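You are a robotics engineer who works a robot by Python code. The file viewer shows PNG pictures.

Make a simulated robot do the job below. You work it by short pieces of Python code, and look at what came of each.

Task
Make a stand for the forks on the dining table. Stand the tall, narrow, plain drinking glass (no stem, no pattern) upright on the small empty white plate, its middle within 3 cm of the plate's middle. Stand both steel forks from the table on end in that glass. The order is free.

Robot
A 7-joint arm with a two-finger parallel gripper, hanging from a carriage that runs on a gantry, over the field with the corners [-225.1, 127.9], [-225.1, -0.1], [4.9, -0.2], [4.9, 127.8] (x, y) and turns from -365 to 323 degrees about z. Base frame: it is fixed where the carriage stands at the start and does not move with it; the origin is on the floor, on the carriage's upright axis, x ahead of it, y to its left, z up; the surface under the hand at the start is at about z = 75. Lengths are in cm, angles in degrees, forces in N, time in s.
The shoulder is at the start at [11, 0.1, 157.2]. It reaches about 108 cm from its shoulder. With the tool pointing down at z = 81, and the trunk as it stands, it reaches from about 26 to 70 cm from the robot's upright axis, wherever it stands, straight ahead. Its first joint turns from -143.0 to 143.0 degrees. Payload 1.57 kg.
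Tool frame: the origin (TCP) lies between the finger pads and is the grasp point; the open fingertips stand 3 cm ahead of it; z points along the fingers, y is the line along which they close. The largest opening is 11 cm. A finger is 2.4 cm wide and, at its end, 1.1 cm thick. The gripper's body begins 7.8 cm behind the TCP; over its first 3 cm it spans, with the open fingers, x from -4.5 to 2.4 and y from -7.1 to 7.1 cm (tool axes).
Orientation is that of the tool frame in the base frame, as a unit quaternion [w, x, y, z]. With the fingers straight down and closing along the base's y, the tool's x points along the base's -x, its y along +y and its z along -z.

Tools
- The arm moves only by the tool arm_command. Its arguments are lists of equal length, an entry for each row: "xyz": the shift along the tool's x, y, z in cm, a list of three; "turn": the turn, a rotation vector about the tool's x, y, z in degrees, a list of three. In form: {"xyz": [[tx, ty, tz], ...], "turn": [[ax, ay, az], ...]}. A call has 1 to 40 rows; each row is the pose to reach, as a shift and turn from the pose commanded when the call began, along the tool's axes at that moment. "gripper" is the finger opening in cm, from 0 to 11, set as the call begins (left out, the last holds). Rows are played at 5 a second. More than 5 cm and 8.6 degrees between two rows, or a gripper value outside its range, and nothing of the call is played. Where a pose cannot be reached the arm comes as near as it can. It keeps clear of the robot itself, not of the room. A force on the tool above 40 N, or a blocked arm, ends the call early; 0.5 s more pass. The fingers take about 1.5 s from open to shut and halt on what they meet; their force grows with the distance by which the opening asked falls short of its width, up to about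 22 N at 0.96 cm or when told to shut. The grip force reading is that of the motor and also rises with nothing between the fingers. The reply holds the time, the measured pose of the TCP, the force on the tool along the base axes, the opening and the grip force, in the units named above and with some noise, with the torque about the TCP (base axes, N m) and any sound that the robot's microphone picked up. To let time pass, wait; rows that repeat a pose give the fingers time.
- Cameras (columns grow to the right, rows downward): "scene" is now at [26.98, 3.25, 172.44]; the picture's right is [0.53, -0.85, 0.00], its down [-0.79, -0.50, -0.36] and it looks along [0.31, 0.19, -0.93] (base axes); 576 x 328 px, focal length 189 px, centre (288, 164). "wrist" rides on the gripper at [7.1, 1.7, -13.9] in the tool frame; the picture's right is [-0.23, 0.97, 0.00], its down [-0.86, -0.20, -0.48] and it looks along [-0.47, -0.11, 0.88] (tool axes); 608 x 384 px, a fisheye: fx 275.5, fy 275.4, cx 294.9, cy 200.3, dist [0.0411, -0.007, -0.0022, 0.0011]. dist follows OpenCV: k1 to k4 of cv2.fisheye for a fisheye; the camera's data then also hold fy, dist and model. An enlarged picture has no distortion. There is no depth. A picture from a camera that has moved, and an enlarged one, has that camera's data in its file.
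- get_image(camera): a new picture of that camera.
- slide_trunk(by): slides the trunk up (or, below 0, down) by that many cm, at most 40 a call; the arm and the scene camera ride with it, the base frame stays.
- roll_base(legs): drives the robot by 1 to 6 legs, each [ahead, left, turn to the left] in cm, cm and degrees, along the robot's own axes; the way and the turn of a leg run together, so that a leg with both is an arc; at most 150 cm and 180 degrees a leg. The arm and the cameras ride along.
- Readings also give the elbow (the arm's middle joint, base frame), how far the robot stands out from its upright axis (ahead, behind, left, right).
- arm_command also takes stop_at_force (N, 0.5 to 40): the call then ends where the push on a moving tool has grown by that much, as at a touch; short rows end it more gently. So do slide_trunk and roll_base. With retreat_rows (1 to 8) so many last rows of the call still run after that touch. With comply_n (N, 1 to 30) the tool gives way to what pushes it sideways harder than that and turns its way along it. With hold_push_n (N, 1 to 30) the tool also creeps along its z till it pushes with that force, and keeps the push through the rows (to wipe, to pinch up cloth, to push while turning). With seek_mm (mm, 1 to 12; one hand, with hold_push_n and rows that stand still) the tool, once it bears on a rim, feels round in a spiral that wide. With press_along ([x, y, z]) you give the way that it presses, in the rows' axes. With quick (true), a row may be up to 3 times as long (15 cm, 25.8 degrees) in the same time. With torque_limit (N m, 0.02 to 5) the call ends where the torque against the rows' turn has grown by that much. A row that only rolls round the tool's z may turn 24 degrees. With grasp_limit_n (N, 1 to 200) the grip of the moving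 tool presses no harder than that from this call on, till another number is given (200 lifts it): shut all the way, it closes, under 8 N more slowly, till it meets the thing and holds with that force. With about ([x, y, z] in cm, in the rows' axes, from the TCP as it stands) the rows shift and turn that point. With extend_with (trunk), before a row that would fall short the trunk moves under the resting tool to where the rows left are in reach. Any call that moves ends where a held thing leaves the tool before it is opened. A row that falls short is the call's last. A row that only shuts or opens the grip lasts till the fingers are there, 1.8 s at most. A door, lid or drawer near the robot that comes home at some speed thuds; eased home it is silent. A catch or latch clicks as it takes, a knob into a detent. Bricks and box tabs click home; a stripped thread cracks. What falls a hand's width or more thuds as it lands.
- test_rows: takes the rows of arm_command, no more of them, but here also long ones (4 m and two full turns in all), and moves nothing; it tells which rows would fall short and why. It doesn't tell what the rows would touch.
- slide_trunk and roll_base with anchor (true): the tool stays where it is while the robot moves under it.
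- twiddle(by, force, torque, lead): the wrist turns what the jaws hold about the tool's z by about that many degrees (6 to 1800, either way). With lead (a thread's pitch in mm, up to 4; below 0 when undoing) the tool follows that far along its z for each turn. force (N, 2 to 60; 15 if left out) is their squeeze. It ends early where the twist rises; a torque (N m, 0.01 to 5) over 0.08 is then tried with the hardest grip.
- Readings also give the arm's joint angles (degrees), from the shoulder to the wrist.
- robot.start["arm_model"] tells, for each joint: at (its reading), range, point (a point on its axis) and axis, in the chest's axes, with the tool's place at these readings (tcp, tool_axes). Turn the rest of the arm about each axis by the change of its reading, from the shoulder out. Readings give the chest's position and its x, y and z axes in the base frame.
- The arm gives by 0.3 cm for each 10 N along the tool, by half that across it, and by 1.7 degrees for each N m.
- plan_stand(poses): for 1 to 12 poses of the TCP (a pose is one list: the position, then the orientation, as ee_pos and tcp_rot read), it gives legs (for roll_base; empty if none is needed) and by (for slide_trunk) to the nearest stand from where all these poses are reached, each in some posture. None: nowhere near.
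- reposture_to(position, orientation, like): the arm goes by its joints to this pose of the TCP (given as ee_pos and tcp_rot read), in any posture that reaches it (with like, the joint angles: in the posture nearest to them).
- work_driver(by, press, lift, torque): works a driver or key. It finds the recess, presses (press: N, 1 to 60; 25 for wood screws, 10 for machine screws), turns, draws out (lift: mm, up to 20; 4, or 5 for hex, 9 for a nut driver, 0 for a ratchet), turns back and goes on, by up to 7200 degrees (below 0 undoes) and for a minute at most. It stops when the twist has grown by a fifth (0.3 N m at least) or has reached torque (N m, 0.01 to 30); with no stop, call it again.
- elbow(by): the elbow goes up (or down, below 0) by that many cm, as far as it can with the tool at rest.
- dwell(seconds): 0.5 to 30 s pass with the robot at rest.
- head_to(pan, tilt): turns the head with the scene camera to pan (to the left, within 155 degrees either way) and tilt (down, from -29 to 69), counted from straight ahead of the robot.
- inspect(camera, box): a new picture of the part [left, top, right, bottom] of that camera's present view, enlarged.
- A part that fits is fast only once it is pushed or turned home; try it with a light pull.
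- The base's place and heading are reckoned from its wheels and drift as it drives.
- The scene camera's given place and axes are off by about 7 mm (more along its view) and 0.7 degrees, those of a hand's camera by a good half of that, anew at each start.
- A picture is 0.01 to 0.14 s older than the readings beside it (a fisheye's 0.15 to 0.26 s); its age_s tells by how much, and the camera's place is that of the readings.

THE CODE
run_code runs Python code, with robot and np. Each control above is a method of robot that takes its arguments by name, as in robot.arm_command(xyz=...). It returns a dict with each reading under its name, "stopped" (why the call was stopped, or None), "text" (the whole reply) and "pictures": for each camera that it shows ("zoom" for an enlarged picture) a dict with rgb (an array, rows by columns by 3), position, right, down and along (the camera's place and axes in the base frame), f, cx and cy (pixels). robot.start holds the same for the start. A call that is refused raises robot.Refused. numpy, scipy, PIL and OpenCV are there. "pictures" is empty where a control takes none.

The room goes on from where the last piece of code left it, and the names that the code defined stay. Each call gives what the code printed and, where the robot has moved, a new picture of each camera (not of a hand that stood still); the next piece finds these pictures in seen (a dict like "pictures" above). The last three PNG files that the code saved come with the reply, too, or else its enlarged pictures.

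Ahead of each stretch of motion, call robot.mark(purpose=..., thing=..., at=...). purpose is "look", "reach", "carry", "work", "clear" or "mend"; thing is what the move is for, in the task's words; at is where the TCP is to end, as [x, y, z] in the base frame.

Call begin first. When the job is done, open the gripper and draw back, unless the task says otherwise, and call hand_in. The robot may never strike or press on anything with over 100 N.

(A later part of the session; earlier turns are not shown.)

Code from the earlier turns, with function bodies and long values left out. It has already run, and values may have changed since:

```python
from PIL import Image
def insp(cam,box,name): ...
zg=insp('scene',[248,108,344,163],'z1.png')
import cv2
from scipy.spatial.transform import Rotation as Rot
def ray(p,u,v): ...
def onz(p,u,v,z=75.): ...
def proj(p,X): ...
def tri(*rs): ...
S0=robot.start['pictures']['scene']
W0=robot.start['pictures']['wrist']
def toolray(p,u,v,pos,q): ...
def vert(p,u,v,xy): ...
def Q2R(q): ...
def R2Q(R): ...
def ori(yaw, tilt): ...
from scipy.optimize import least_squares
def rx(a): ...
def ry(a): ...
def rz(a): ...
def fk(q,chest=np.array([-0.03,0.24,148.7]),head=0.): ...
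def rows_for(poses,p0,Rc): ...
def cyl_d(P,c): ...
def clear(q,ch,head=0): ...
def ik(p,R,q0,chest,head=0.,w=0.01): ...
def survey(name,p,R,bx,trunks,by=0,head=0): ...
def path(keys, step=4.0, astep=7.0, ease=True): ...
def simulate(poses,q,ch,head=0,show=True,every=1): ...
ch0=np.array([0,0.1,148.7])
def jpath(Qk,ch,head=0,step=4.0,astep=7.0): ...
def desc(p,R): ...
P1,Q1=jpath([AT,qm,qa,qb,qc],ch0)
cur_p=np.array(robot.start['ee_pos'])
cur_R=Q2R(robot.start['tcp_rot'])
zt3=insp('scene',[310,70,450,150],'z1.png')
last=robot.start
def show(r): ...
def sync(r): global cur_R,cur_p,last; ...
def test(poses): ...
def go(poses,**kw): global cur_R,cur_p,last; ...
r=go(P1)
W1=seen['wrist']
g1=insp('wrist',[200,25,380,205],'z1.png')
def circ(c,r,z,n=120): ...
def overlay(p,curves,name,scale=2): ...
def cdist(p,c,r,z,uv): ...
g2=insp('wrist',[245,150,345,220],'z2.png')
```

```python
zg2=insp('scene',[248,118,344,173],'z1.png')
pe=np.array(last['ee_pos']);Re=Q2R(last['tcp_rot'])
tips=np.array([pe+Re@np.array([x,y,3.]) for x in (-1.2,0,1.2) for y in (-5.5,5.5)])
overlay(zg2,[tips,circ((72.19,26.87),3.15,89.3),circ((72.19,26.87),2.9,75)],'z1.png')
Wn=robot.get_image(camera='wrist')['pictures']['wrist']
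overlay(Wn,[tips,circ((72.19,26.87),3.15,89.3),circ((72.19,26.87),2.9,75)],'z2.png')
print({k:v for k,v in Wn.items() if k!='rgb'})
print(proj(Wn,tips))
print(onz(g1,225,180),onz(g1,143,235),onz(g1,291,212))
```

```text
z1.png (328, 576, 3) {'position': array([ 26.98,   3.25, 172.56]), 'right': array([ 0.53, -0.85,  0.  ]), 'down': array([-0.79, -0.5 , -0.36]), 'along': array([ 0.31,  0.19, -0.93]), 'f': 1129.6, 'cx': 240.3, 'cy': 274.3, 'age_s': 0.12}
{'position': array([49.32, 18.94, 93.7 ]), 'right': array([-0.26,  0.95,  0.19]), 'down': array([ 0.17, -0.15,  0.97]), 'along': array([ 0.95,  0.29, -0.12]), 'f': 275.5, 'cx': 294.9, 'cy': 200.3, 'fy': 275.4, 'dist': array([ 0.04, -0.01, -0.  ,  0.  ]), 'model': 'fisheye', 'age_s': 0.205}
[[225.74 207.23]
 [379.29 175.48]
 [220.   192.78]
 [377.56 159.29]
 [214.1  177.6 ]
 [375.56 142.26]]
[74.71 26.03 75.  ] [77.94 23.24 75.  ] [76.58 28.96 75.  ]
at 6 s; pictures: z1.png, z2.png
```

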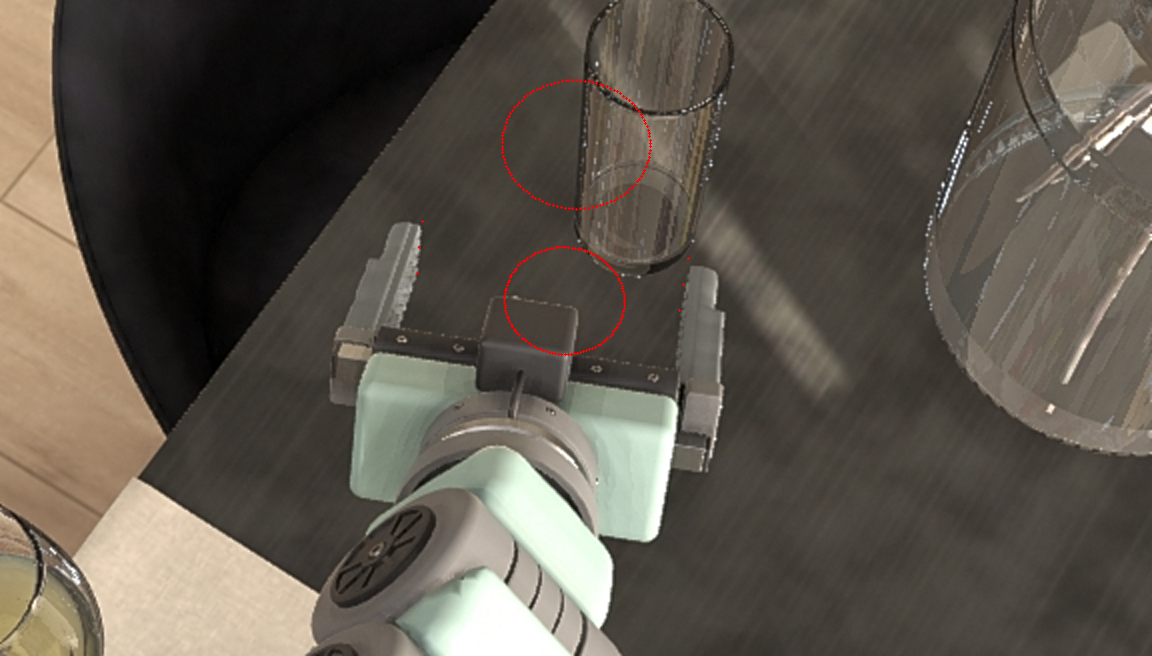

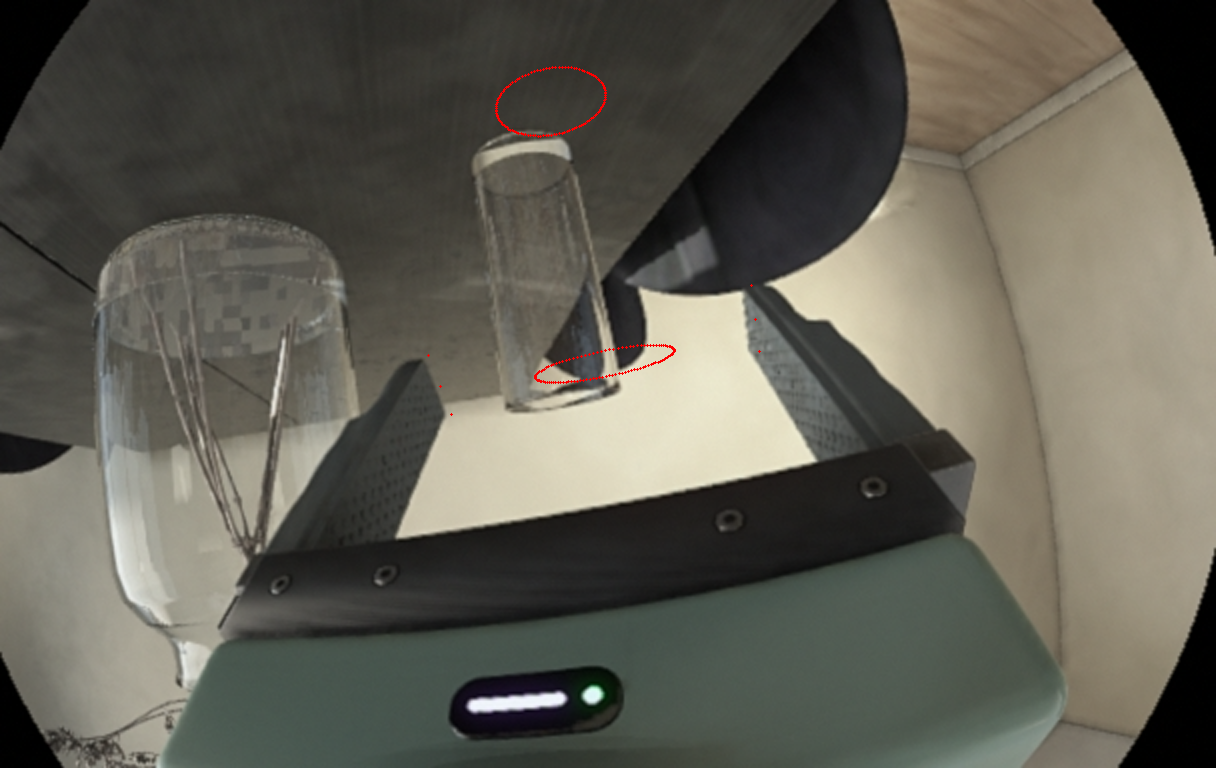

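```python
Sn=robot.get_image(camera='scene')['pictures']['scene']
d=np.abs(cv2.GaussianBlur(Sn['rgb'].astype(np.float32),(3,3),0)-cv2.GaussianBlur(S0['rgb'].astype(np.float32),(3,3),0)).max(2)
Image.fromarray(np.clip(d*4,0,255).astype(np.uint8)).resize((1152,656)).save('z1.png')
g3=insp('wrist',[200,25,380,205],'z3.png')
print('change since last look',np.abs(g3['rgb'].astype(float)-g1['rgb']).mean())
zg3=insp('scene',[255,100,351,155],'z3.png')
rimw=[(51,428),(399,362),(100,434),(200,426),(300,403),(150,391),(250,371),(350,360)]
basew=[(225,180),(180,186),(150,210),(270,187),(286,202)]
def f(x):
    return np.r_[cdist(g2,x[:2],x[2],x[3],rimw)/2,cdist(g1,x[:2],x[4],75.,basew),(x[2]-3.15)*30,(x[4]-2.85)*10]
s=least_squares(f,[77.5,26.3,3.1,90,2.85],diff_step=1e-3);print(s.x,s.fun)
G=s.x
overlay(zg3,[circ(G[:2],G[2],G[3]),circ(G[:2],G[4],75)],'z3.png')
overlay(g1,[circ(G[:2],G[2],G[3]),circ(G[:2],G[4],75),circ(G[:2],2.65,76.3)],'z2.png')
```

```text
z3.png (608, 608, 3) {'position': array([49.32, 18.94, 93.7 ]), 'right': array([-0.26,  0.95,  0.19]), 'down': array([ 0.17, -0.15,  0.97]), 'along': array([ 0.95,  0.29, -0.12]), 'f': 785.3, 'cx': 321.7, 'cy': 593.9, 'age_s': 0.205}
change since last look 3.562339493882733
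z3.png (328, 576, 3) {'position': array([ 26.98,   3.25, 172.56]), 'right': array([ 0.53, -0.85,  0.  ]), 'down': array([-0.79, -0.5 , -0.36]), 'along': array([ 0.31,  0.19, -0.93]), 'f': 1129.6, 'cx': 198.5, 'cy': 381.7, 'age_s': 0.12}
[77.47 26.12  3.17 89.94  2.9 ] [0.66 1.01 1.23 0.54 0.92 0.58 0.83 1.34 2.51 1.21 0.1  0.32 0.5  0.45 0.47]
at 6 s; pictures: z1.png, z3.png, z2.png
```

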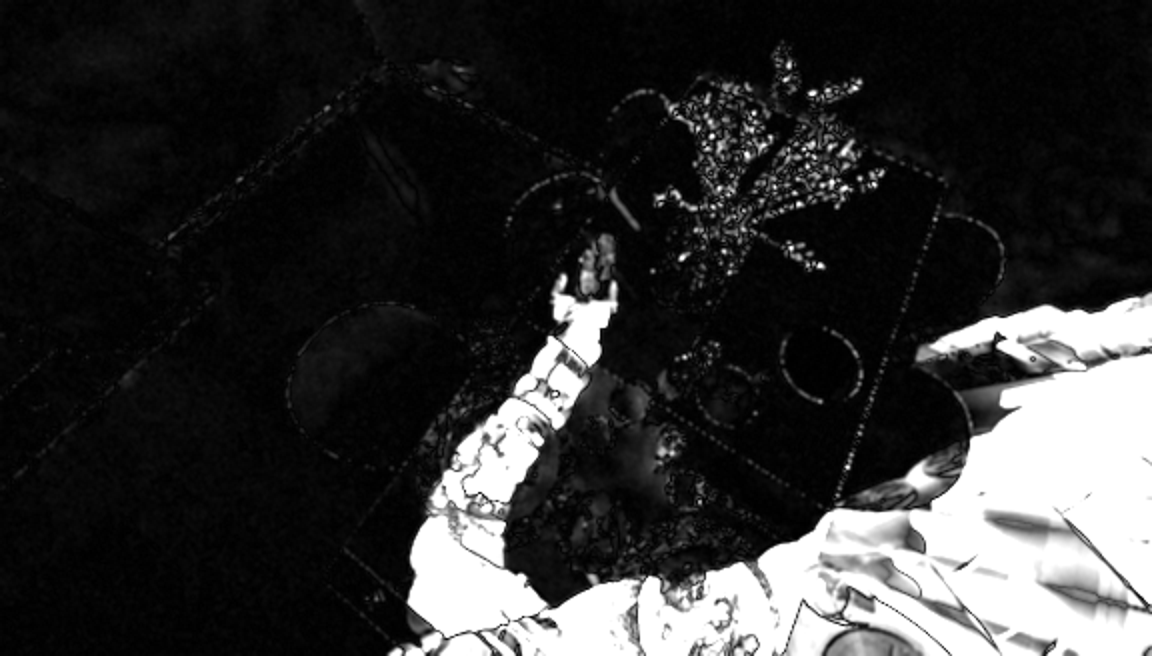

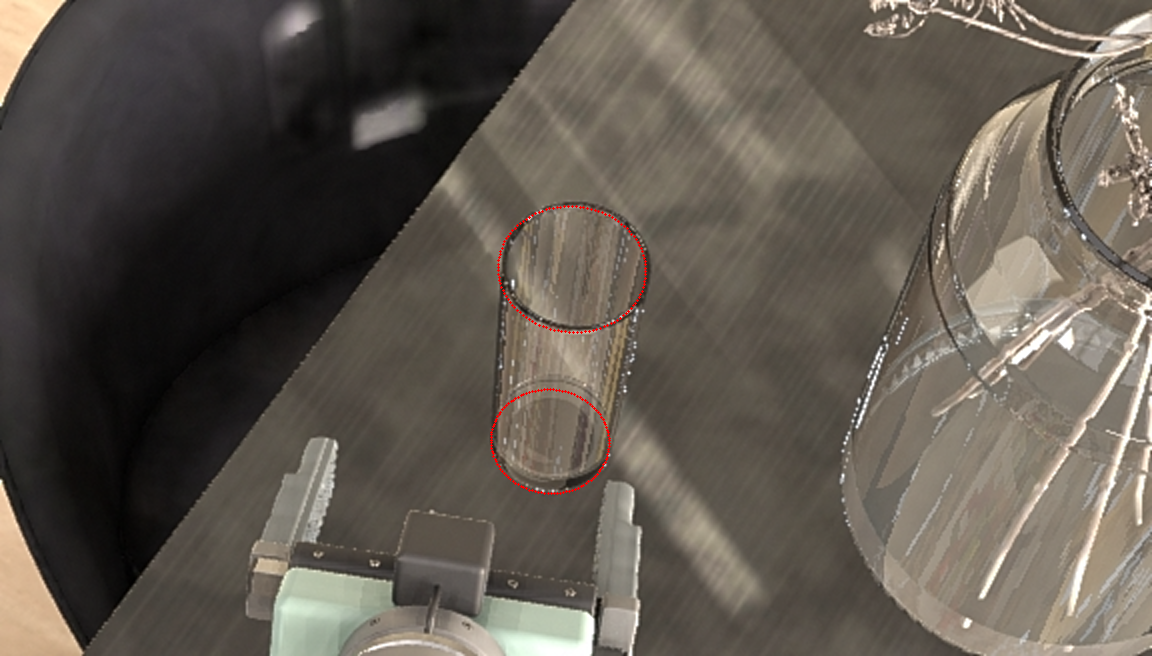

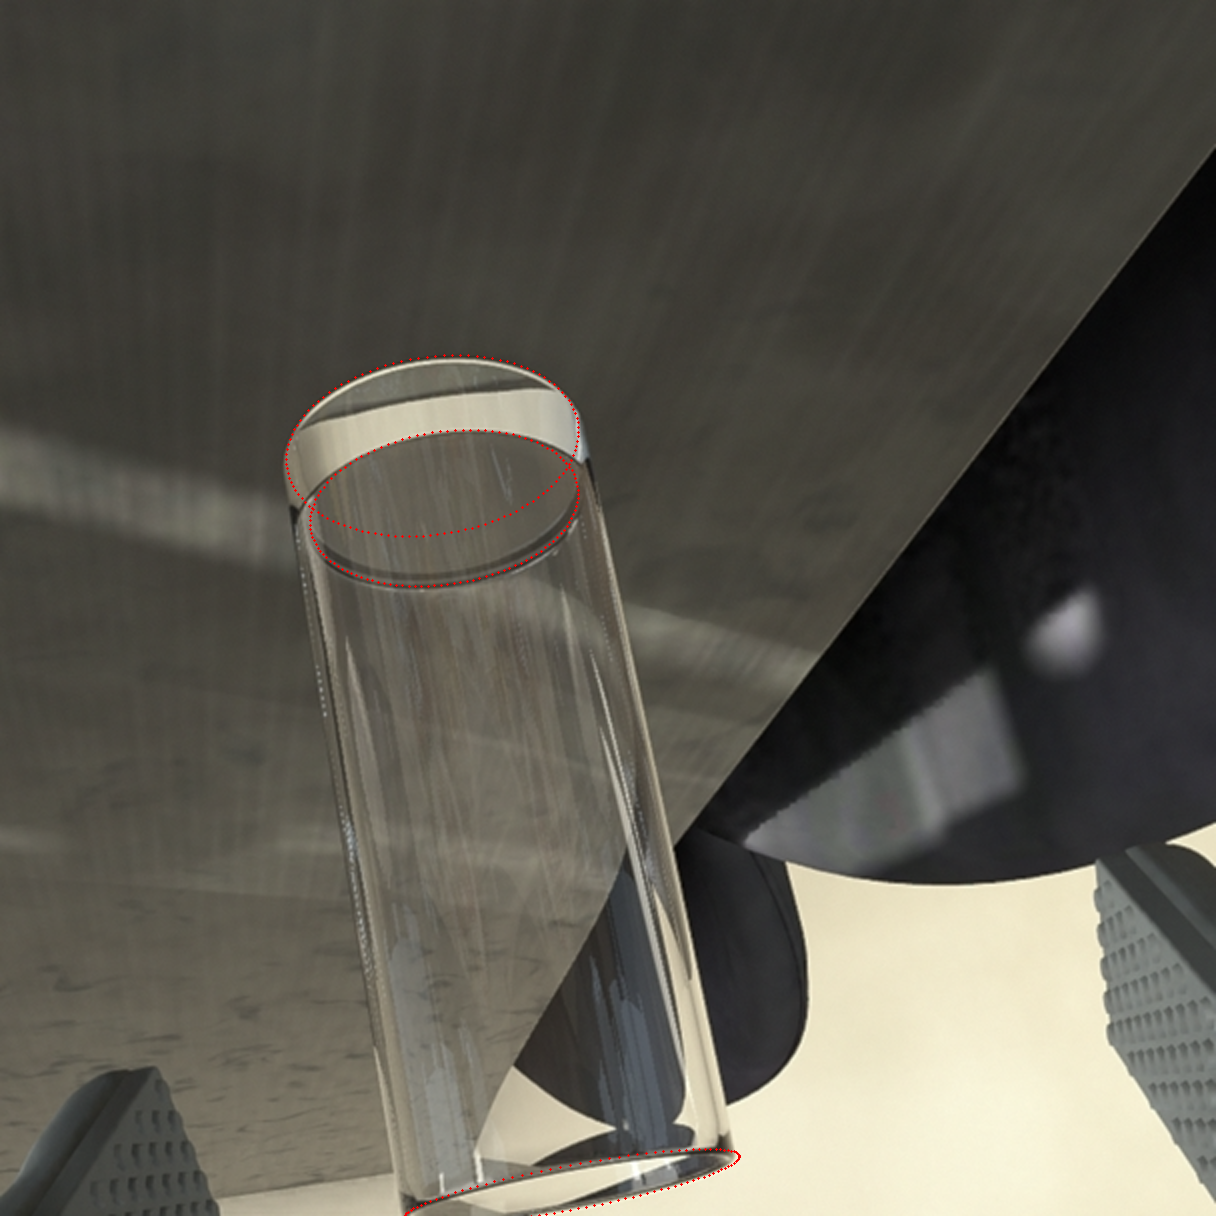

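```python
zt4=insp('scene',[310,70,450,150],'z1.png')
Image.fromarray(np.dstack([zt3['rgb'][...,0],zt4['rgb'][...,1],zt4['rgb'][...,2]])).resize((1152,656)).save('z1.png')
qn=np.array(last['joint angles'])
for tilt in (50,55,60):
    for x in (68,70):
        best=None
        for z in np.arange(108,130,1.):
            q,e=ik(np.array([x,-4,z]),ori(-4,tilt),np.array([4,5,0,35,0,-33,0.]),ch0,w=0.05)
            if e<0.1 and abs(q[2])<2: best=(z,q.round(0))
        print(tilt,x,best)
gp=np.array([77.5,26.35,86.0])
P2,V=path([[63.9,23.3,91.5,23.5,55],[71.5,24.2,89,21,55],[*gp,20.5,55]],step=2.5)
q=simulate(P2,qn,ch0,every=3)
test(P2)
```

```text
z1.png (328, 576, 3) {'position': array([ 26.98,   3.25, 172.56]), 'right': array([ 0.53, -0.85,  0.  ]), 'down': array([-0.79, -0.5 , -0.36]), 'along': array([ 0.31,  0.19, -0.93]), 'f': 776.6, 'cx': -89.2, 'cy': 385.4, 'age_s': 0.12}
50 68 (np.float64(118.0), array([  4.,   6.,   0.,  37.,   0., -38.,  -0.]))
50 70 (np.float64(120.0), array([  4.,   7.,   0.,  36.,  -0., -39.,   0.]))
55 68 (np.float64(117.0), array([  4.,   4.,   0.,  37.,   0., -35.,  -0.]))
55 70 (np.float64(123.0), array([  4.,   7.,   0.,  37.,  -0., -38.,   0.]))
60 68 (np.float64(117.0), array([  4.,   2.,  -0.,  37.,   0., -32.,  -0.]))
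60 70 (np.float64(122.0), array([  4.,   5.,  -0.,  37.,  -0., -35.,   0.]))
0 [64.6 23.3 91.3] [-22.   0.  -2.  25.  -1. -16.  -3.] err 0.0 elb [ 24.   7. 105.] w1 11.3
3 [70.1 23.9 89.6] [-22.   4.  -0.  21.  -2. -13.   2.] err 0.0 elb [ 29.   8. 105.] w1 12.8
6 [75.6 25.5 87.1] [-22.   8.  -0.  15.  -2.  -9.   3.] err 0.0 elb [ 35.  10. 107.] table 10.5
8 [77.5 26.4 86. ] [-22.  10.   0.  11.  -4.  -7.   4.] err 0.0 elb [ 37.  11. 108.] table 9.4
every row is in reach
at 6 s; pictures: scene, wrist, z1.png
```

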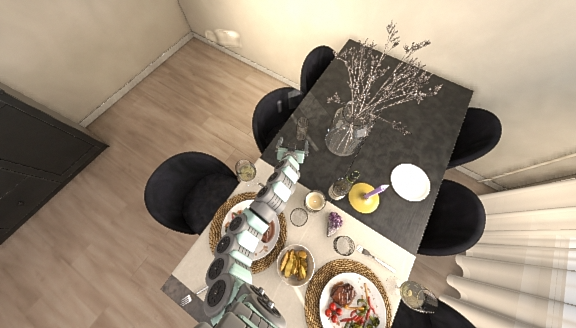

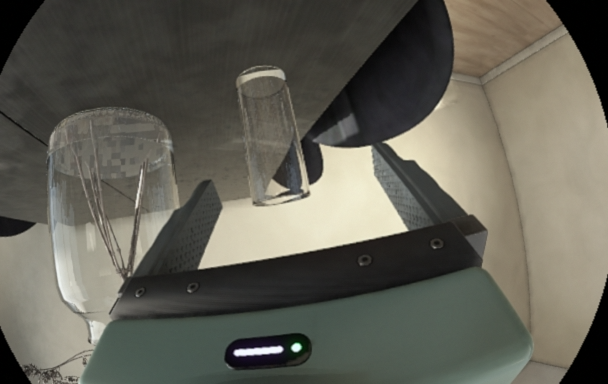

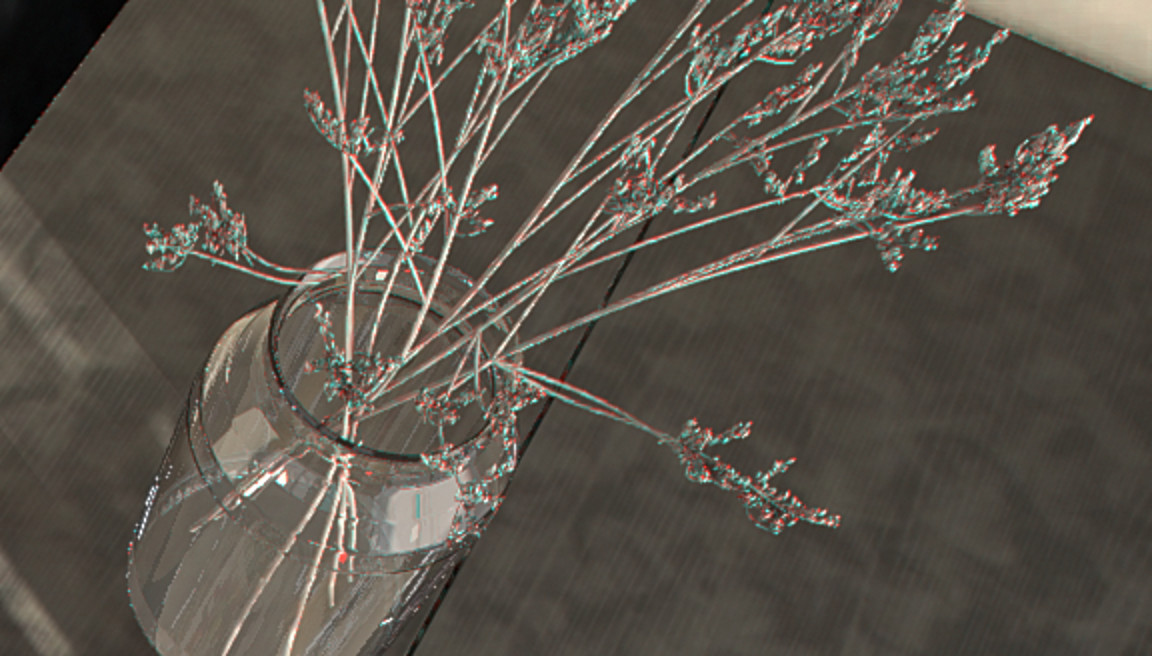

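```python
robot.mark(purpose='reach',thing='tall plain drinking glass',at=gp.tolist())
r=go(P2)
Wg=robot.get_image(camera='wrist')['pictures']['wrist']
overlay(Wg,[circ(G[:2],G[2],G[3]),circ(G[:2],G[4],75)],'z1.png')
zg4=insp('scene',[255,100,351,155],'z2.png')
overlay(zg4,[circ(G[:2],G[2],G[3]),circ(G[:2],G[4],75)],'z2.png')
```

```text
{'t': 8.2, 'stopped': None, 'ee_pos': [77.46, 26.44, 86.19], 'force': [0.4, -0.4, -0.9], 'ft_torque': [0.01, -0.01, 0.01], 'opening': 11.0, 'grasp_force': 0.1, 'joint angles': [9.5, 9.6, -17.0, 8.5, -30.0, -5.1, -1.5], 'elbow': [37.81, 11.87, 109.53], 'chest position': [-0.02, 0.16, 148.81], 'robot x, y, heading': [-0.09, -0.21, -0.2]} [77.5 26.4 86.2] tilt 55 yaw 20
["joints allow a turn about the tool's z of: [170.0, -330.0]"]
dev [-0.04  0.09  0.19] [-0.05 -0.12 -0.13]
z2.png (328, 576, 3) {'position': array([ 26.98,   3.25, 172.56]), 'right': array([ 0.53, -0.85,  0.  ]), 'down': array([-0.79, -0.5 , -0.36]), 'along': array([ 0.31,  0.19, -0.93]), 'f': 1129.6, 'cx': 198.5, 'cy': 381.7, 'age_s': 0.131}
at 8 s; pictures: scene, wrist, z1.png, z2.png
```

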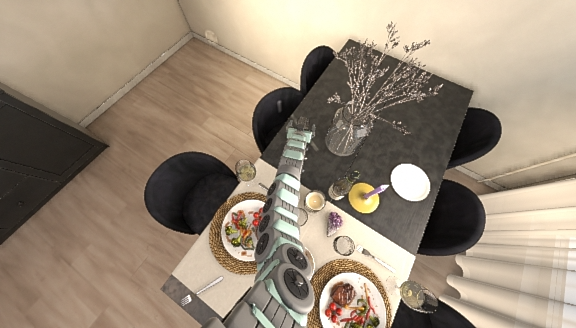

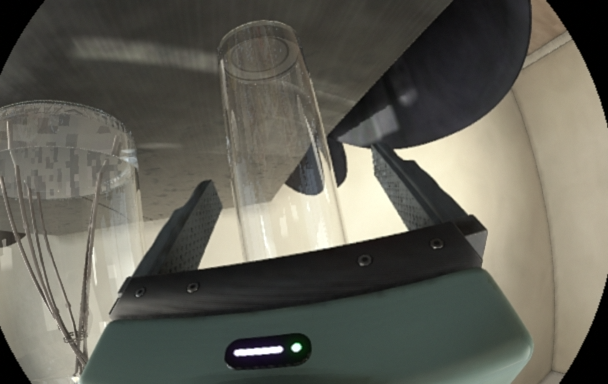

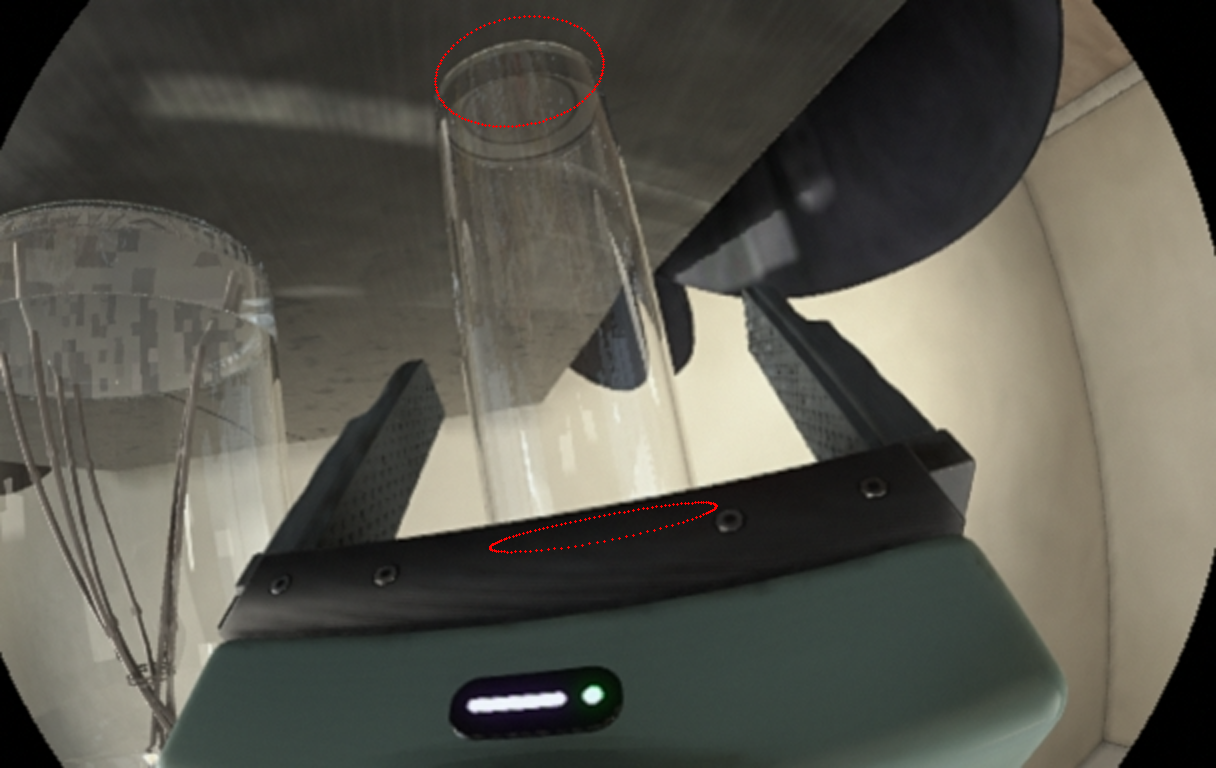

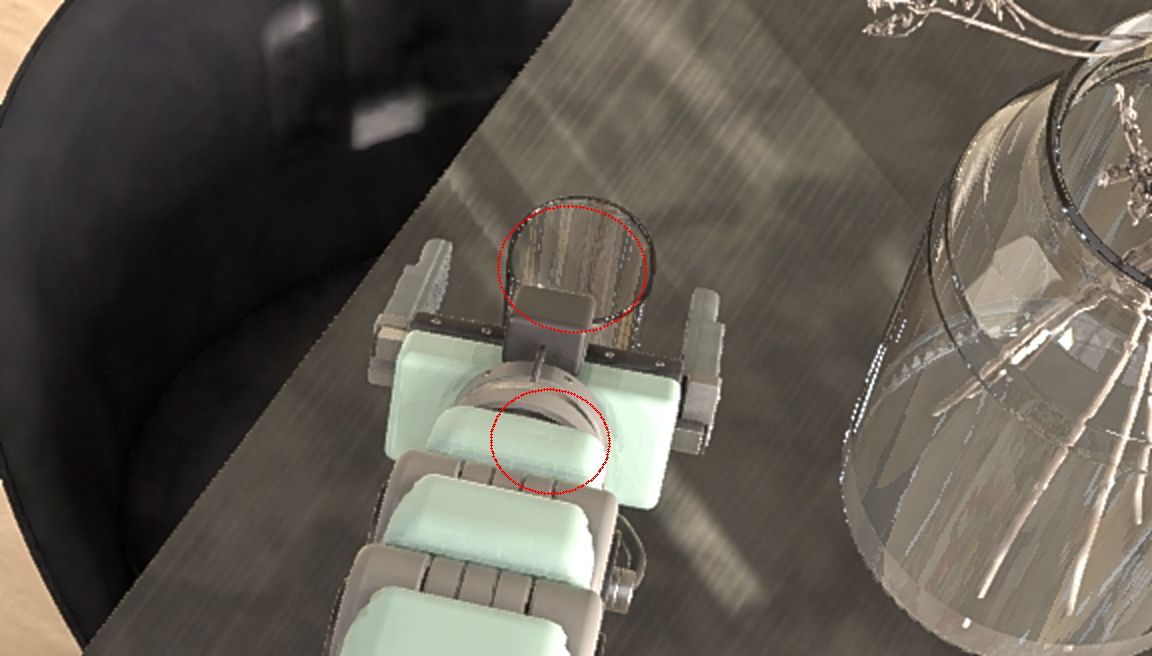

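```python
g5=insp('wrist',[200,5,330,135],'z1.png')
g6=insp('wrist',[190,110,390,290],'z2.png')
zg5=insp('scene',[255,100,351,155],'z3.png')
print(np.abs(zg5['rgb'].astype(float)-zg4['rgb']).mean())
```

```text
z1.png (608, 608, 3) {'position': array([62.49, 22.64, 88.28]), 'right': array([-0.22,  0.96,  0.18]), 'down': array([ 0.16, -0.15,  0.98]), 'along': array([ 0.96,  0.24, -0.12]), 'f': 960.6, 'cx': 435.4, 'cy': 840.5, 'age_s': 0.182}
z2.png (608, 608, 3) {'position': array([62.49, 22.64, 88.28]), 'right': array([-0.22,  0.96,  0.18]), 'down': array([ 0.16, -0.15,  0.98]), 'along': array([ 0.96,  0.24, -0.12]), 'f': 777.6, 'cx': 319.9, 'cy': 304.7, 'age_s': 0.182}
z3.png (328, 576, 3) {'position': array([ 26.98,   3.25, 172.56]), 'right': array([ 0.53, -0.85,  0.  ]), 'down': array([-0.79, -0.5 , -0.36]), 'along': array([ 0.31,  0.19, -0.93]), 'f': 1129.6, 'cx': 198.5, 'cy': 381.7, 'age_s': 0.131}
0.8918759174570913
at 8 s; pictures: z1.png, z2.png, z3.png
```

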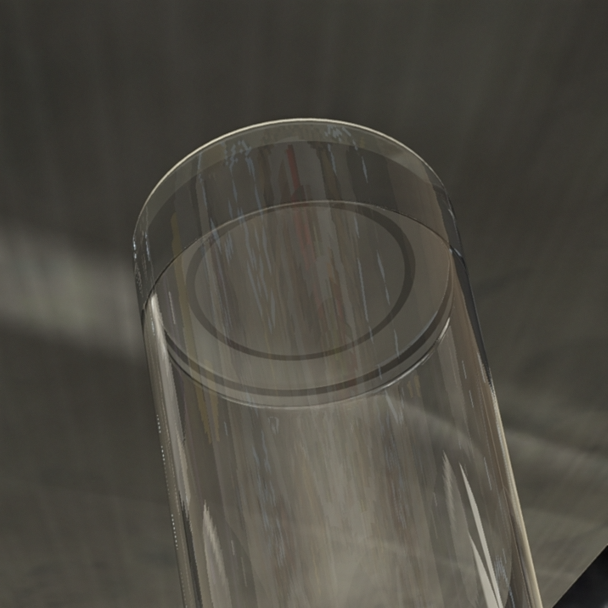

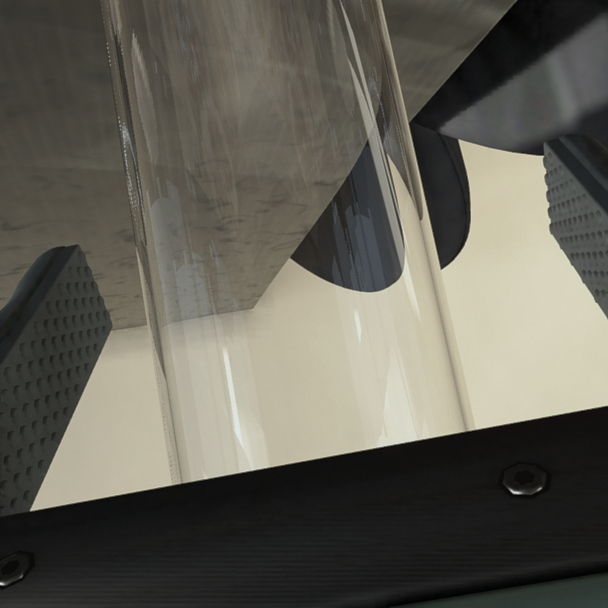

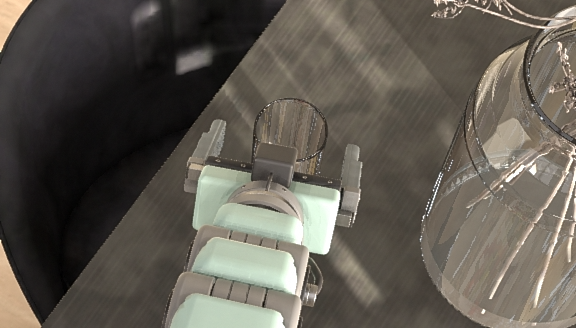

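```python
basew=[(305,118),(250,126),(200,148),(160,184),(138,222),(360,125),(410,150),(440,181)]
for zt_ in (75,75.5):
    s=least_squares(lambda x:cdist(g5,x[:2],x[2],zt_,basew),[78.2,26.3,2.9],diff_step=1e-3);print(zt_,s.x,s.fun)
# axis from the two silhouette edges, in tool axes
pe=np.array(last['ee_pos']);Re=Q2R(last['tcp_rot'])
def az(p,u,v):
    d=ray(p,u,v)[1];return np.arctan2(d[1],d[0])
aL=az(g6,152,345);aR=az(g6,449,300);o=np.array(g6['position'])
print(np.degrees([aL,aR]))
for R_ in (3.05,3.1):
    D=R_/np.sin((aR-aL)/2);c=o[:2]+D*np.array([np.cos((aL+aR)/2),np.sin((aL+aR)/2)]);print(R_,c,Re.T@(np.r_[c,pe[2]]-pe))
# fingertip corners, seen against where they should be
for uv,T in [((79,246),(1.2,-5.5,3)),((111,329),(-1.2,-5.5,3)),((544,142),(1.2,5.5,3)),((552,228),(-1.2,5.5,3))]:
    o_,d_=ray(g6,*uv);o_=Re.T@(o_-pe);d_=Re.T@d_;print(T,(o_+d_*(3-o_[2])/d_[2]).round(2))
```

```text
75 [78.6  26.19  2.93] [1.   0.91 1.14 1.57 0.98 0.33 0.89 1.13]
75.5 [78.06 26.08  2.86] [0.48 0.42 0.19 1.29 0.34 0.47 1.06 0.44]
[ 1.59 23.54]
3.05 [78.13 26.13] [-0.3  -0.53  0.43]
3.1 [78.39 26.18] [-0.45 -0.56  0.64]
(1.2, -5.5, 3) [ 0.96 -5.59  3.  ]
(-1.2, -5.5, 3) [-1.35 -5.65  3.  ]
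(1.2, 5.5, 3) [1.01 5.34 3.  ]
(-1.2, 5.5, 3) [-1.1   5.34  3.  ]
at 8 s; pictures: none, as the robot has not moved
```

```python
gp=np.array([78.1,26.2,85.9]);Rg=ori(20.5,55)
robot.mark(purpose='reach',thing='tall plain drinking glass',at=gp.tolist())
r=go([(gp,Rg)]*7,gripper=0,grasp_limit_n=15)
```

```text
{'t': 10.1, 'stopped': None, 'ee_pos': [78.07, 26.35, 85.92], 'force': [-0.4, 0.1, 0.2], 'ft_torque': [-0.01, -0.02, 0.02], 'opening': 9.19, 'grasp_force': 0.0, 'joint angles': [8.1, 10.4, -15.9, 7.8, -30.0, -4.7, 1.2], 'elbow': [38.5, 11.46, 109.36], 'chest position': [-0.02, 0.16, 148.81], 'robot x, y, heading': [-0.09, -0.21, -0.2]} [78.1 26.4 85.9] tilt 55 yaw 21
['mean force: [-0.01, 0.04, 0.04]', "joints allow a turn about the tool's z of: [170.0, -330.0]"]
dev [-0.03  0.15  0.02] [ 0.01 -0.21  0.01]
at 10 s; pictures: scene, wrist
```

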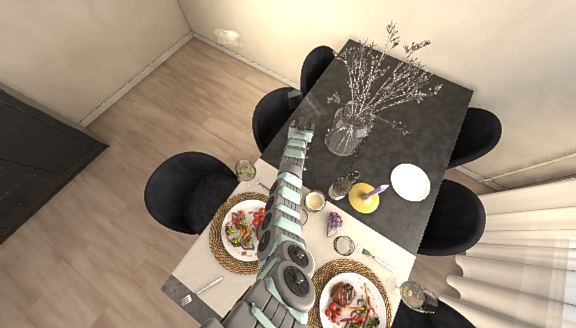

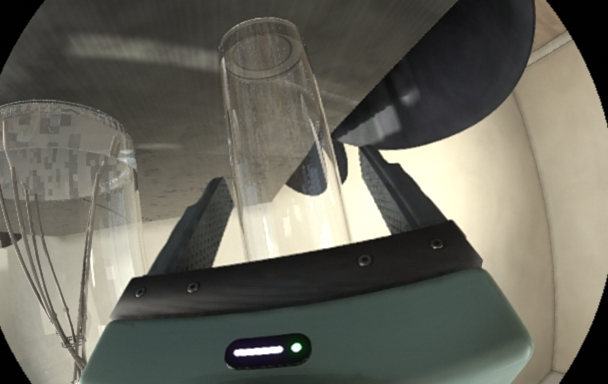

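```python
r=robot.get_image(camera='wrist');print(r['text'])
r=go([(gp,Rg)],gripper=0)
```

```text
taken
{'t': 11.9, 'stopped': None, 'ee_pos': [78.24, 26.3, 86.02], 'force': [0.4, -0.1, 0.5], 'ft_torque': [0.01, 0.08, 0.02], 'opening': 6.32, 'grasp_force': 14.3, 'joint angles': [8.4, 10.4, -16.1, 7.8, -29.9, -4.9, 0.8], 'elbow': [38.47, 11.61, 109.94], 'chest position': [-0.02, 0.15, 148.81], 'robot x, y, heading': [-0.09, -0.21, -0.2]} [78.2 26.3 86. ] tilt 55 yaw 20
['mean force: [0.25, -0.11, 0.15]', "joints allow a turn about the tool's z of: [170.0, -330.0]"]
dev [0.14 0.1  0.12] [-0.13  0.02 -0.04]
at 12 s; pictures: scene, wrist
```

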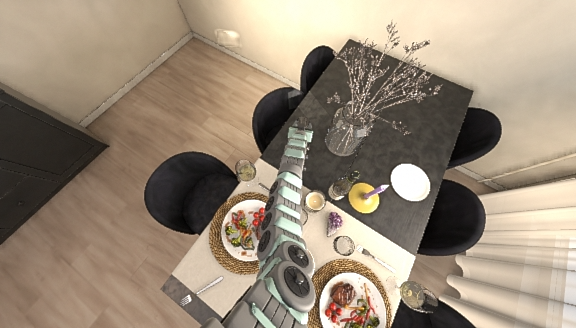

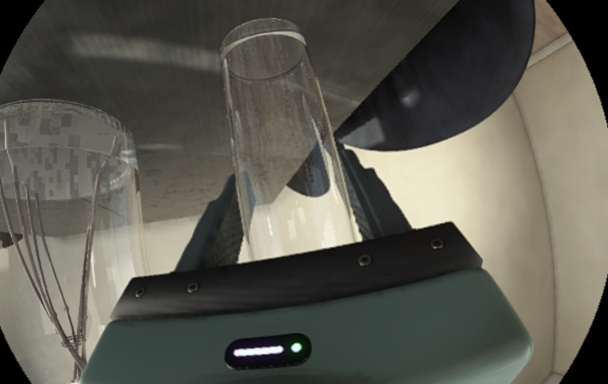

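```python
zp2=insp('scene',[362,155,458,210],'z1.png')
def edge_pts(p,thr):
    g=p['rgb'].mean(2);m=(g>thr).astype(np.uint8)
    return m
m=(zp2['rgb'].min(2)>150).astype(np.uint8);m=cv2.morphologyEx(m,cv2.MORPH_CLOSE,np.ones((5,5),np.uint8))
cs=cv2.findContours(m,cv2.RETR_EXTERNAL,cv2.CHAIN_APPROX_NONE)[0];c1=max(cs,key=cv2.contourArea)[::15,0]+0.5
m=(W0['rgb'].min(2)>150).astype(np.uint8)
cs=cv2.findContours(m,cv2.RETR_EXTERNAL,cv2.CHAIN_APPROX_NONE)[0];c2=[c for c in cs if cv2.pointPolygonTest(c,(313,160),False)>0][0][::6,0]+0.5
s=least_squares(lambda x:np.r_[cdist(zp2,x[:2],x[2],x[3],c1)/3,cdist(W0,x[:2],x[2],x[3],c2)],[83.7,-36.4,9.8,77.3],diff_step=1e-3);print(s.x,np.abs(s.fun).max())
PL=s.x
qn=np.array(last['joint angles'])
P3,V=path([[*gp,20.5,55],[77,25.8,91,20.5,55],[72.5,22,107,18,55],[69.3,10,116.5,9,55],[69,-5,118,-5,55],[71.5,-21,117.5,-15,55],[79,-33,111,-14,55],[83.2,-36.4,101,-10,55]],step=3.6)
q=simulate(P3,qn,ch0,every=3);print(len(P3))
test(P3)
```

```text
z1.png (328, 576, 3) {'position': array([ 26.98,   3.24, 172.56]), 'right': array([ 0.53, -0.85,  0.  ]), 'down': array([-0.79, -0.5 , -0.36]), 'along': array([ 0.31,  0.19, -0.93]), 'f': 1129.6, 'cx': -439.6, 'cy': 53.7, 'age_s': 0.138}
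[ 84.82 -36.64   9.93  76.2 ] 2.136018344880012
0 [77.9 26.1 87.1] [-19.  10.  -1.  12.  -4.  -8.   2.] err 0.0 elb [ 37.  11. 108.] table 10.5
3 [75.6 25.  96.6] [-22.   7.  -0.  21.  -2. -17.   2.] err 0.0 elb [ 35.   9. 109.] vase 15.0
6 [ 72.7  22.2 106.5] [-21.   5.   0.  28.  -2. -25.   2.] err 0.0 elb [ 34.   9. 112.] neck 18.7
9 [ 70.1  15.3 114.1] [-15.   5.  -0.  34.  -2. -31.   1.] err 0.0 elb [ 33.   6. 114.] neck 18.4
12 [ 69.1   5.3 117.3] [ -5.   4.  -0.  36.  -1. -34.   0.] err 0.0 elb [ 34.   2. 116.] neck 16.8
15 [ 69.   -5.4 118. ] [  6.   5.  -0.  37.   0. -35.  -0.] err 0.0 elb [ 34.  -2. 116.] neck 15.6
18 [ 70.3 -16.1 117.8] [ 17.   6.  -0.  34.   3. -34.  -1.] err 0.0 elb [ 35.  -7. 116.] neck 15.9
21 [ 73.7 -26.  116.2] [ 27.   9.  -0.  29.  10. -30.  -7.] err 0.0 elb [ 37. -13. 117.] neck 16.6
24 [ 79.2 -33.2 110.7] [ 32.  12.  -0.  21.  16. -23. -16.] err 0.0 elb [ 40. -18. 118.] candle 15.0
27 [ 82.8 -36.3 102.2] [ 34.  16.  -0.  12.  27. -15. -33.] err 0.0 elb [ 42. -21. 118.] candle 11.0
28 [ 83.2 -36.4 101. ] [ 34.  16.  -0.  11.  29. -14. -37.] err 0.0 elb [ 43. -21. 118.] candle 10.6
29
every row is in reach
at 12 s; pictures: scene, wrist, z1.png
```

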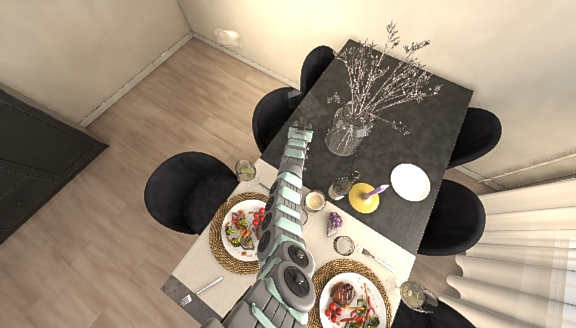

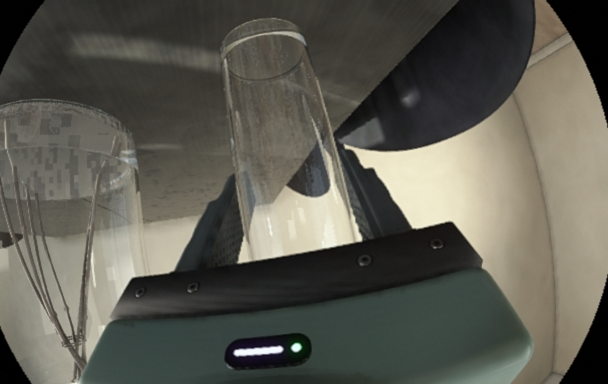

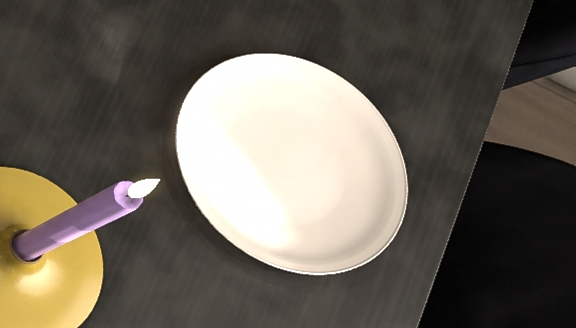

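```python
P3,V=path([[*gp,20.5,55],[77,25.8,91,20.5,55],[72.5,22,107,18,55],[69.3,10,116.5,9,55],[69,-5,118,-5,55],[71.5,-21,117.5,-15,55],[79.5,-33,111,-14,55],[84,-36.4,101,-10,55]],step=3.6)
if test(P3):
    robot.mark(purpose='carry',thing='tall plain drinking glass',at=[84,-36.4,86.6])
    r=go(P3)
    qn=np.array(r['joint angles']);print(clear(qn,ch0),clear(qn,ch0-[0,0,14]))
```

```text
every row is in reach
{'t': 18.4, 'stopped': None, 'ee_pos': [84.0, -36.41, 101.02], 'force': [-0.6, -0.7, -3.3], 'ft_torque': [0.02, -0.04, 0.03], 'opening': 6.32, 'grasp_force': 14.1, 'joint angles': [64.4, 19.7, -19.5, 3.0, 8.7, -8.8, -34.2], 'elbow': [42.79, -23.9, 122.46], 'chest position': [0.0, 0.17, 148.59], 'robot x, y, heading': [-0.09, -0.21, -0.2]} [ 84.  -36.4 101. ] tilt 55 yaw -10
["joints allow a turn about the tool's z of: [310.0, -130.0]"]
dev [ 0.   -0.01  0.02] [ 0.03  0.12 -0.47]
('candle', np.float64(10.9)) ('candle', np.float64(5.7))
at 18 s; pictures: scene, wrist
```

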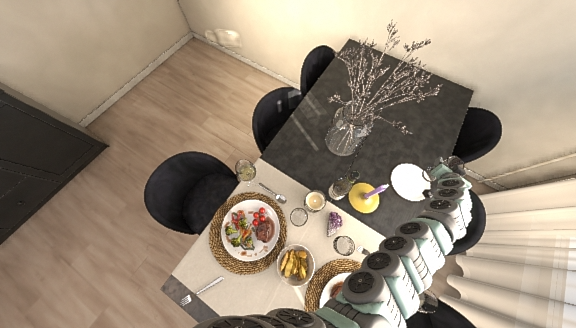

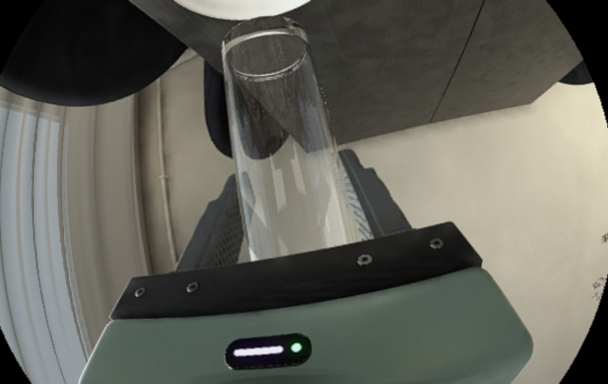

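```python
w=insp('wrist',[110,0,390,30],'z1.png')
overlay(w,[circ((84.3,-36.5),9.9,77)],'z1.png',1)
m=(w['rgb'].min(2)>170).astype(np.uint8)
n,lab,st,cen=cv2.connectedComponentsWithStats(m);print(st[st[:,4]>2000])
```

```text
z1.png (608, 608, 3) {'position': array([ 69.16, -31.92, 103.2 ]), 'right': array([0.3 , 0.93, 0.18]), 'down': array([ 0.06, -0.21,  0.97]), 'along': array([ 0.95, -0.28, -0.12]), 'f': 434.5, 'cx': 420.7, 'cy': 685.0, 'age_s': 0.184}
[[     0      0    608    608 264584]
 [   133      0    423    352 104134]]
at 18 s; pictures: z1.png
```

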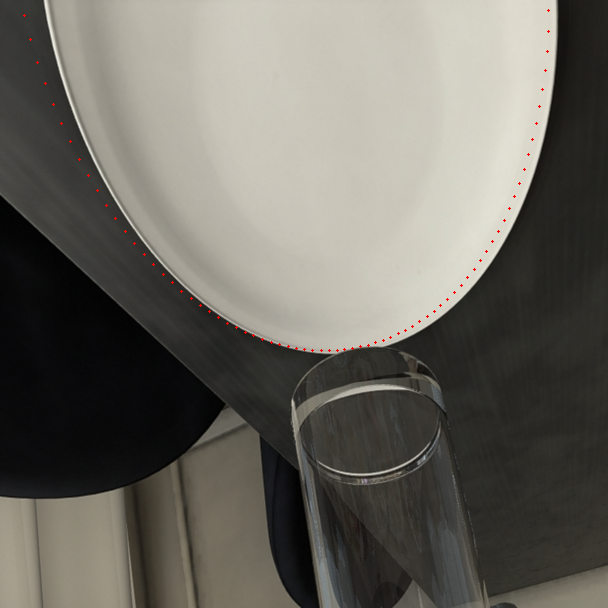

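```python
cw=[(46,10),(62,90),(90,165),(140,248),(200,305),(260,340),(330,353),(420,336),(480,286),(525,200),(548,105),(558,20)]
s=least_squares(lambda x:np.r_[cdist(w,x[:2],x[2],x[3],cw)/2,cdist(zp2,x[:2],x[2],x[3],c1)/12,cdist(W0,x[:2],x[2],x[3],c2)/2],[84.5,-36,9.8,77.],diff_step=1e-3);print(s.x,s.fun[:12])
robot.mark(purpose='carry',thing='tall plain drinking glass',at=[84.3,-36,86.6])
r=robot.slide_trunk(by=-11);show(r);sync(r)
w=insp('wrist',[110,0,430,130],'z1.png')
overlay(w,[circ(s.x[:2],s.x[2],s.x[3])],'z1.png',1)
```

```text
[ 84.72 -36.21   9.82  77.38] [1.82 0.74 1.2  1.51 0.24 0.94 2.1  1.47 2.36 0.57 0.9  0.95]
{'t': 20.3, 'stopped': None, 'ee_pos': [84.0, -36.27, 90.15], 'force': [0.5, 0.0, -3.1], 'ft_torque': [0.03, 0.0, -0.01], 'opening': 6.32, 'grasp_force': 14.4, 'joint angles': [64.9, 20.0, -19.8, 2.4, 9.1, -8.4, -34.2], 'elbow': [42.87, -24.06, 111.67], 'chest position': [-0.03, 0.18, 137.69], 'robot x, y, heading': [-0.09, -0.21, -0.2]} [ 84.  -36.3  90.2] tilt 55 yaw -10
z1.png (608, 608, 3) {'position': array([ 69.1 , -31.84,  92.16]), 'right': array([0.3 , 0.93, 0.19]), 'down': array([ 0.06, -0.21,  0.97]), 'along': array([ 0.95, -0.28, -0.13]), 'f': 377.3, 'cx': 365.3, 'cy': 551.0, 'age_s': 0.197}
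at 20 s; pictures: scene, wrist, z1.png
```

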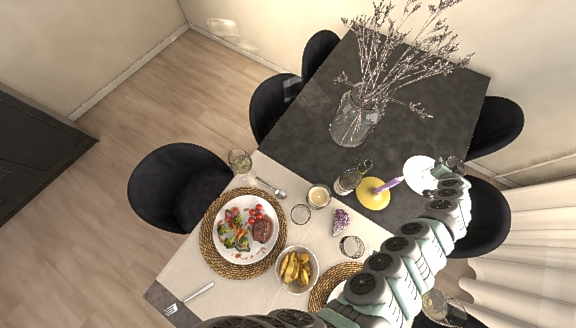

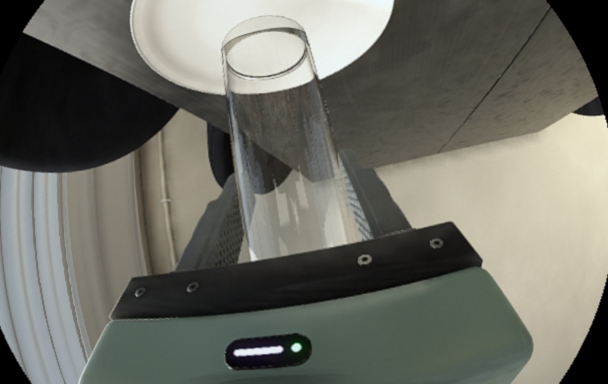

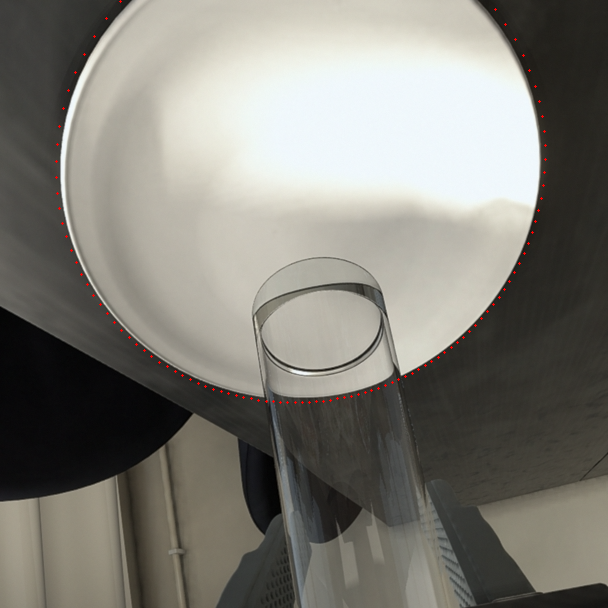

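```python
Rp=ori(-10,55)
P4=[(np.array([84.15,-36.25,89.0]),Rp),(np.array([84.3,-36.2,88.0]),Rp)]+[(np.array([84.3,-36.2,z]),Rp) for z in np.arange(87.5,85.4,-0.25)]
if test(P4):
    robot.mark(purpose='carry',thing='tall plain drinking glass',at=[84.3,-36.2,86.4])
    r=go(P4,stop_at_force=3)
```

```text
every row is in reach
{'t': 22.8, 'stopped': "stopped in row 8: the force on the tool changed by as much as was asked; the commanded pose now lies on the row's line, as far along as the tool got", 'ee_pos': [84.39, -36.27, 86.72], 'force': [-0.1, 0.0, -2.0], 'ft_torque': [0.0, -0.02, 0.0], 'opening': 6.32, 'grasp_force': 14.5, 'joint angles': [52.2, 20.1, -11.8, 2.4, 26.6, -7.9, -46.7], 'elbow': [44.0, -23.41, 109.82], 'chest position': [-0.03, 0.18, 137.69], 'robot x, y, heading': [-0.09, -0.21, -0.2]} [ 84.4 -36.3  86.7] tilt 55 yaw -10
["joints allow a turn about the tool's z of: [290.0, -120.0]", "stopped in row 8: the force on the tool changed by as much as was asked; the commanded pose now lies on the row's line, as far along as the tool got"]
at 23 s; pictures: scene, wrist
```

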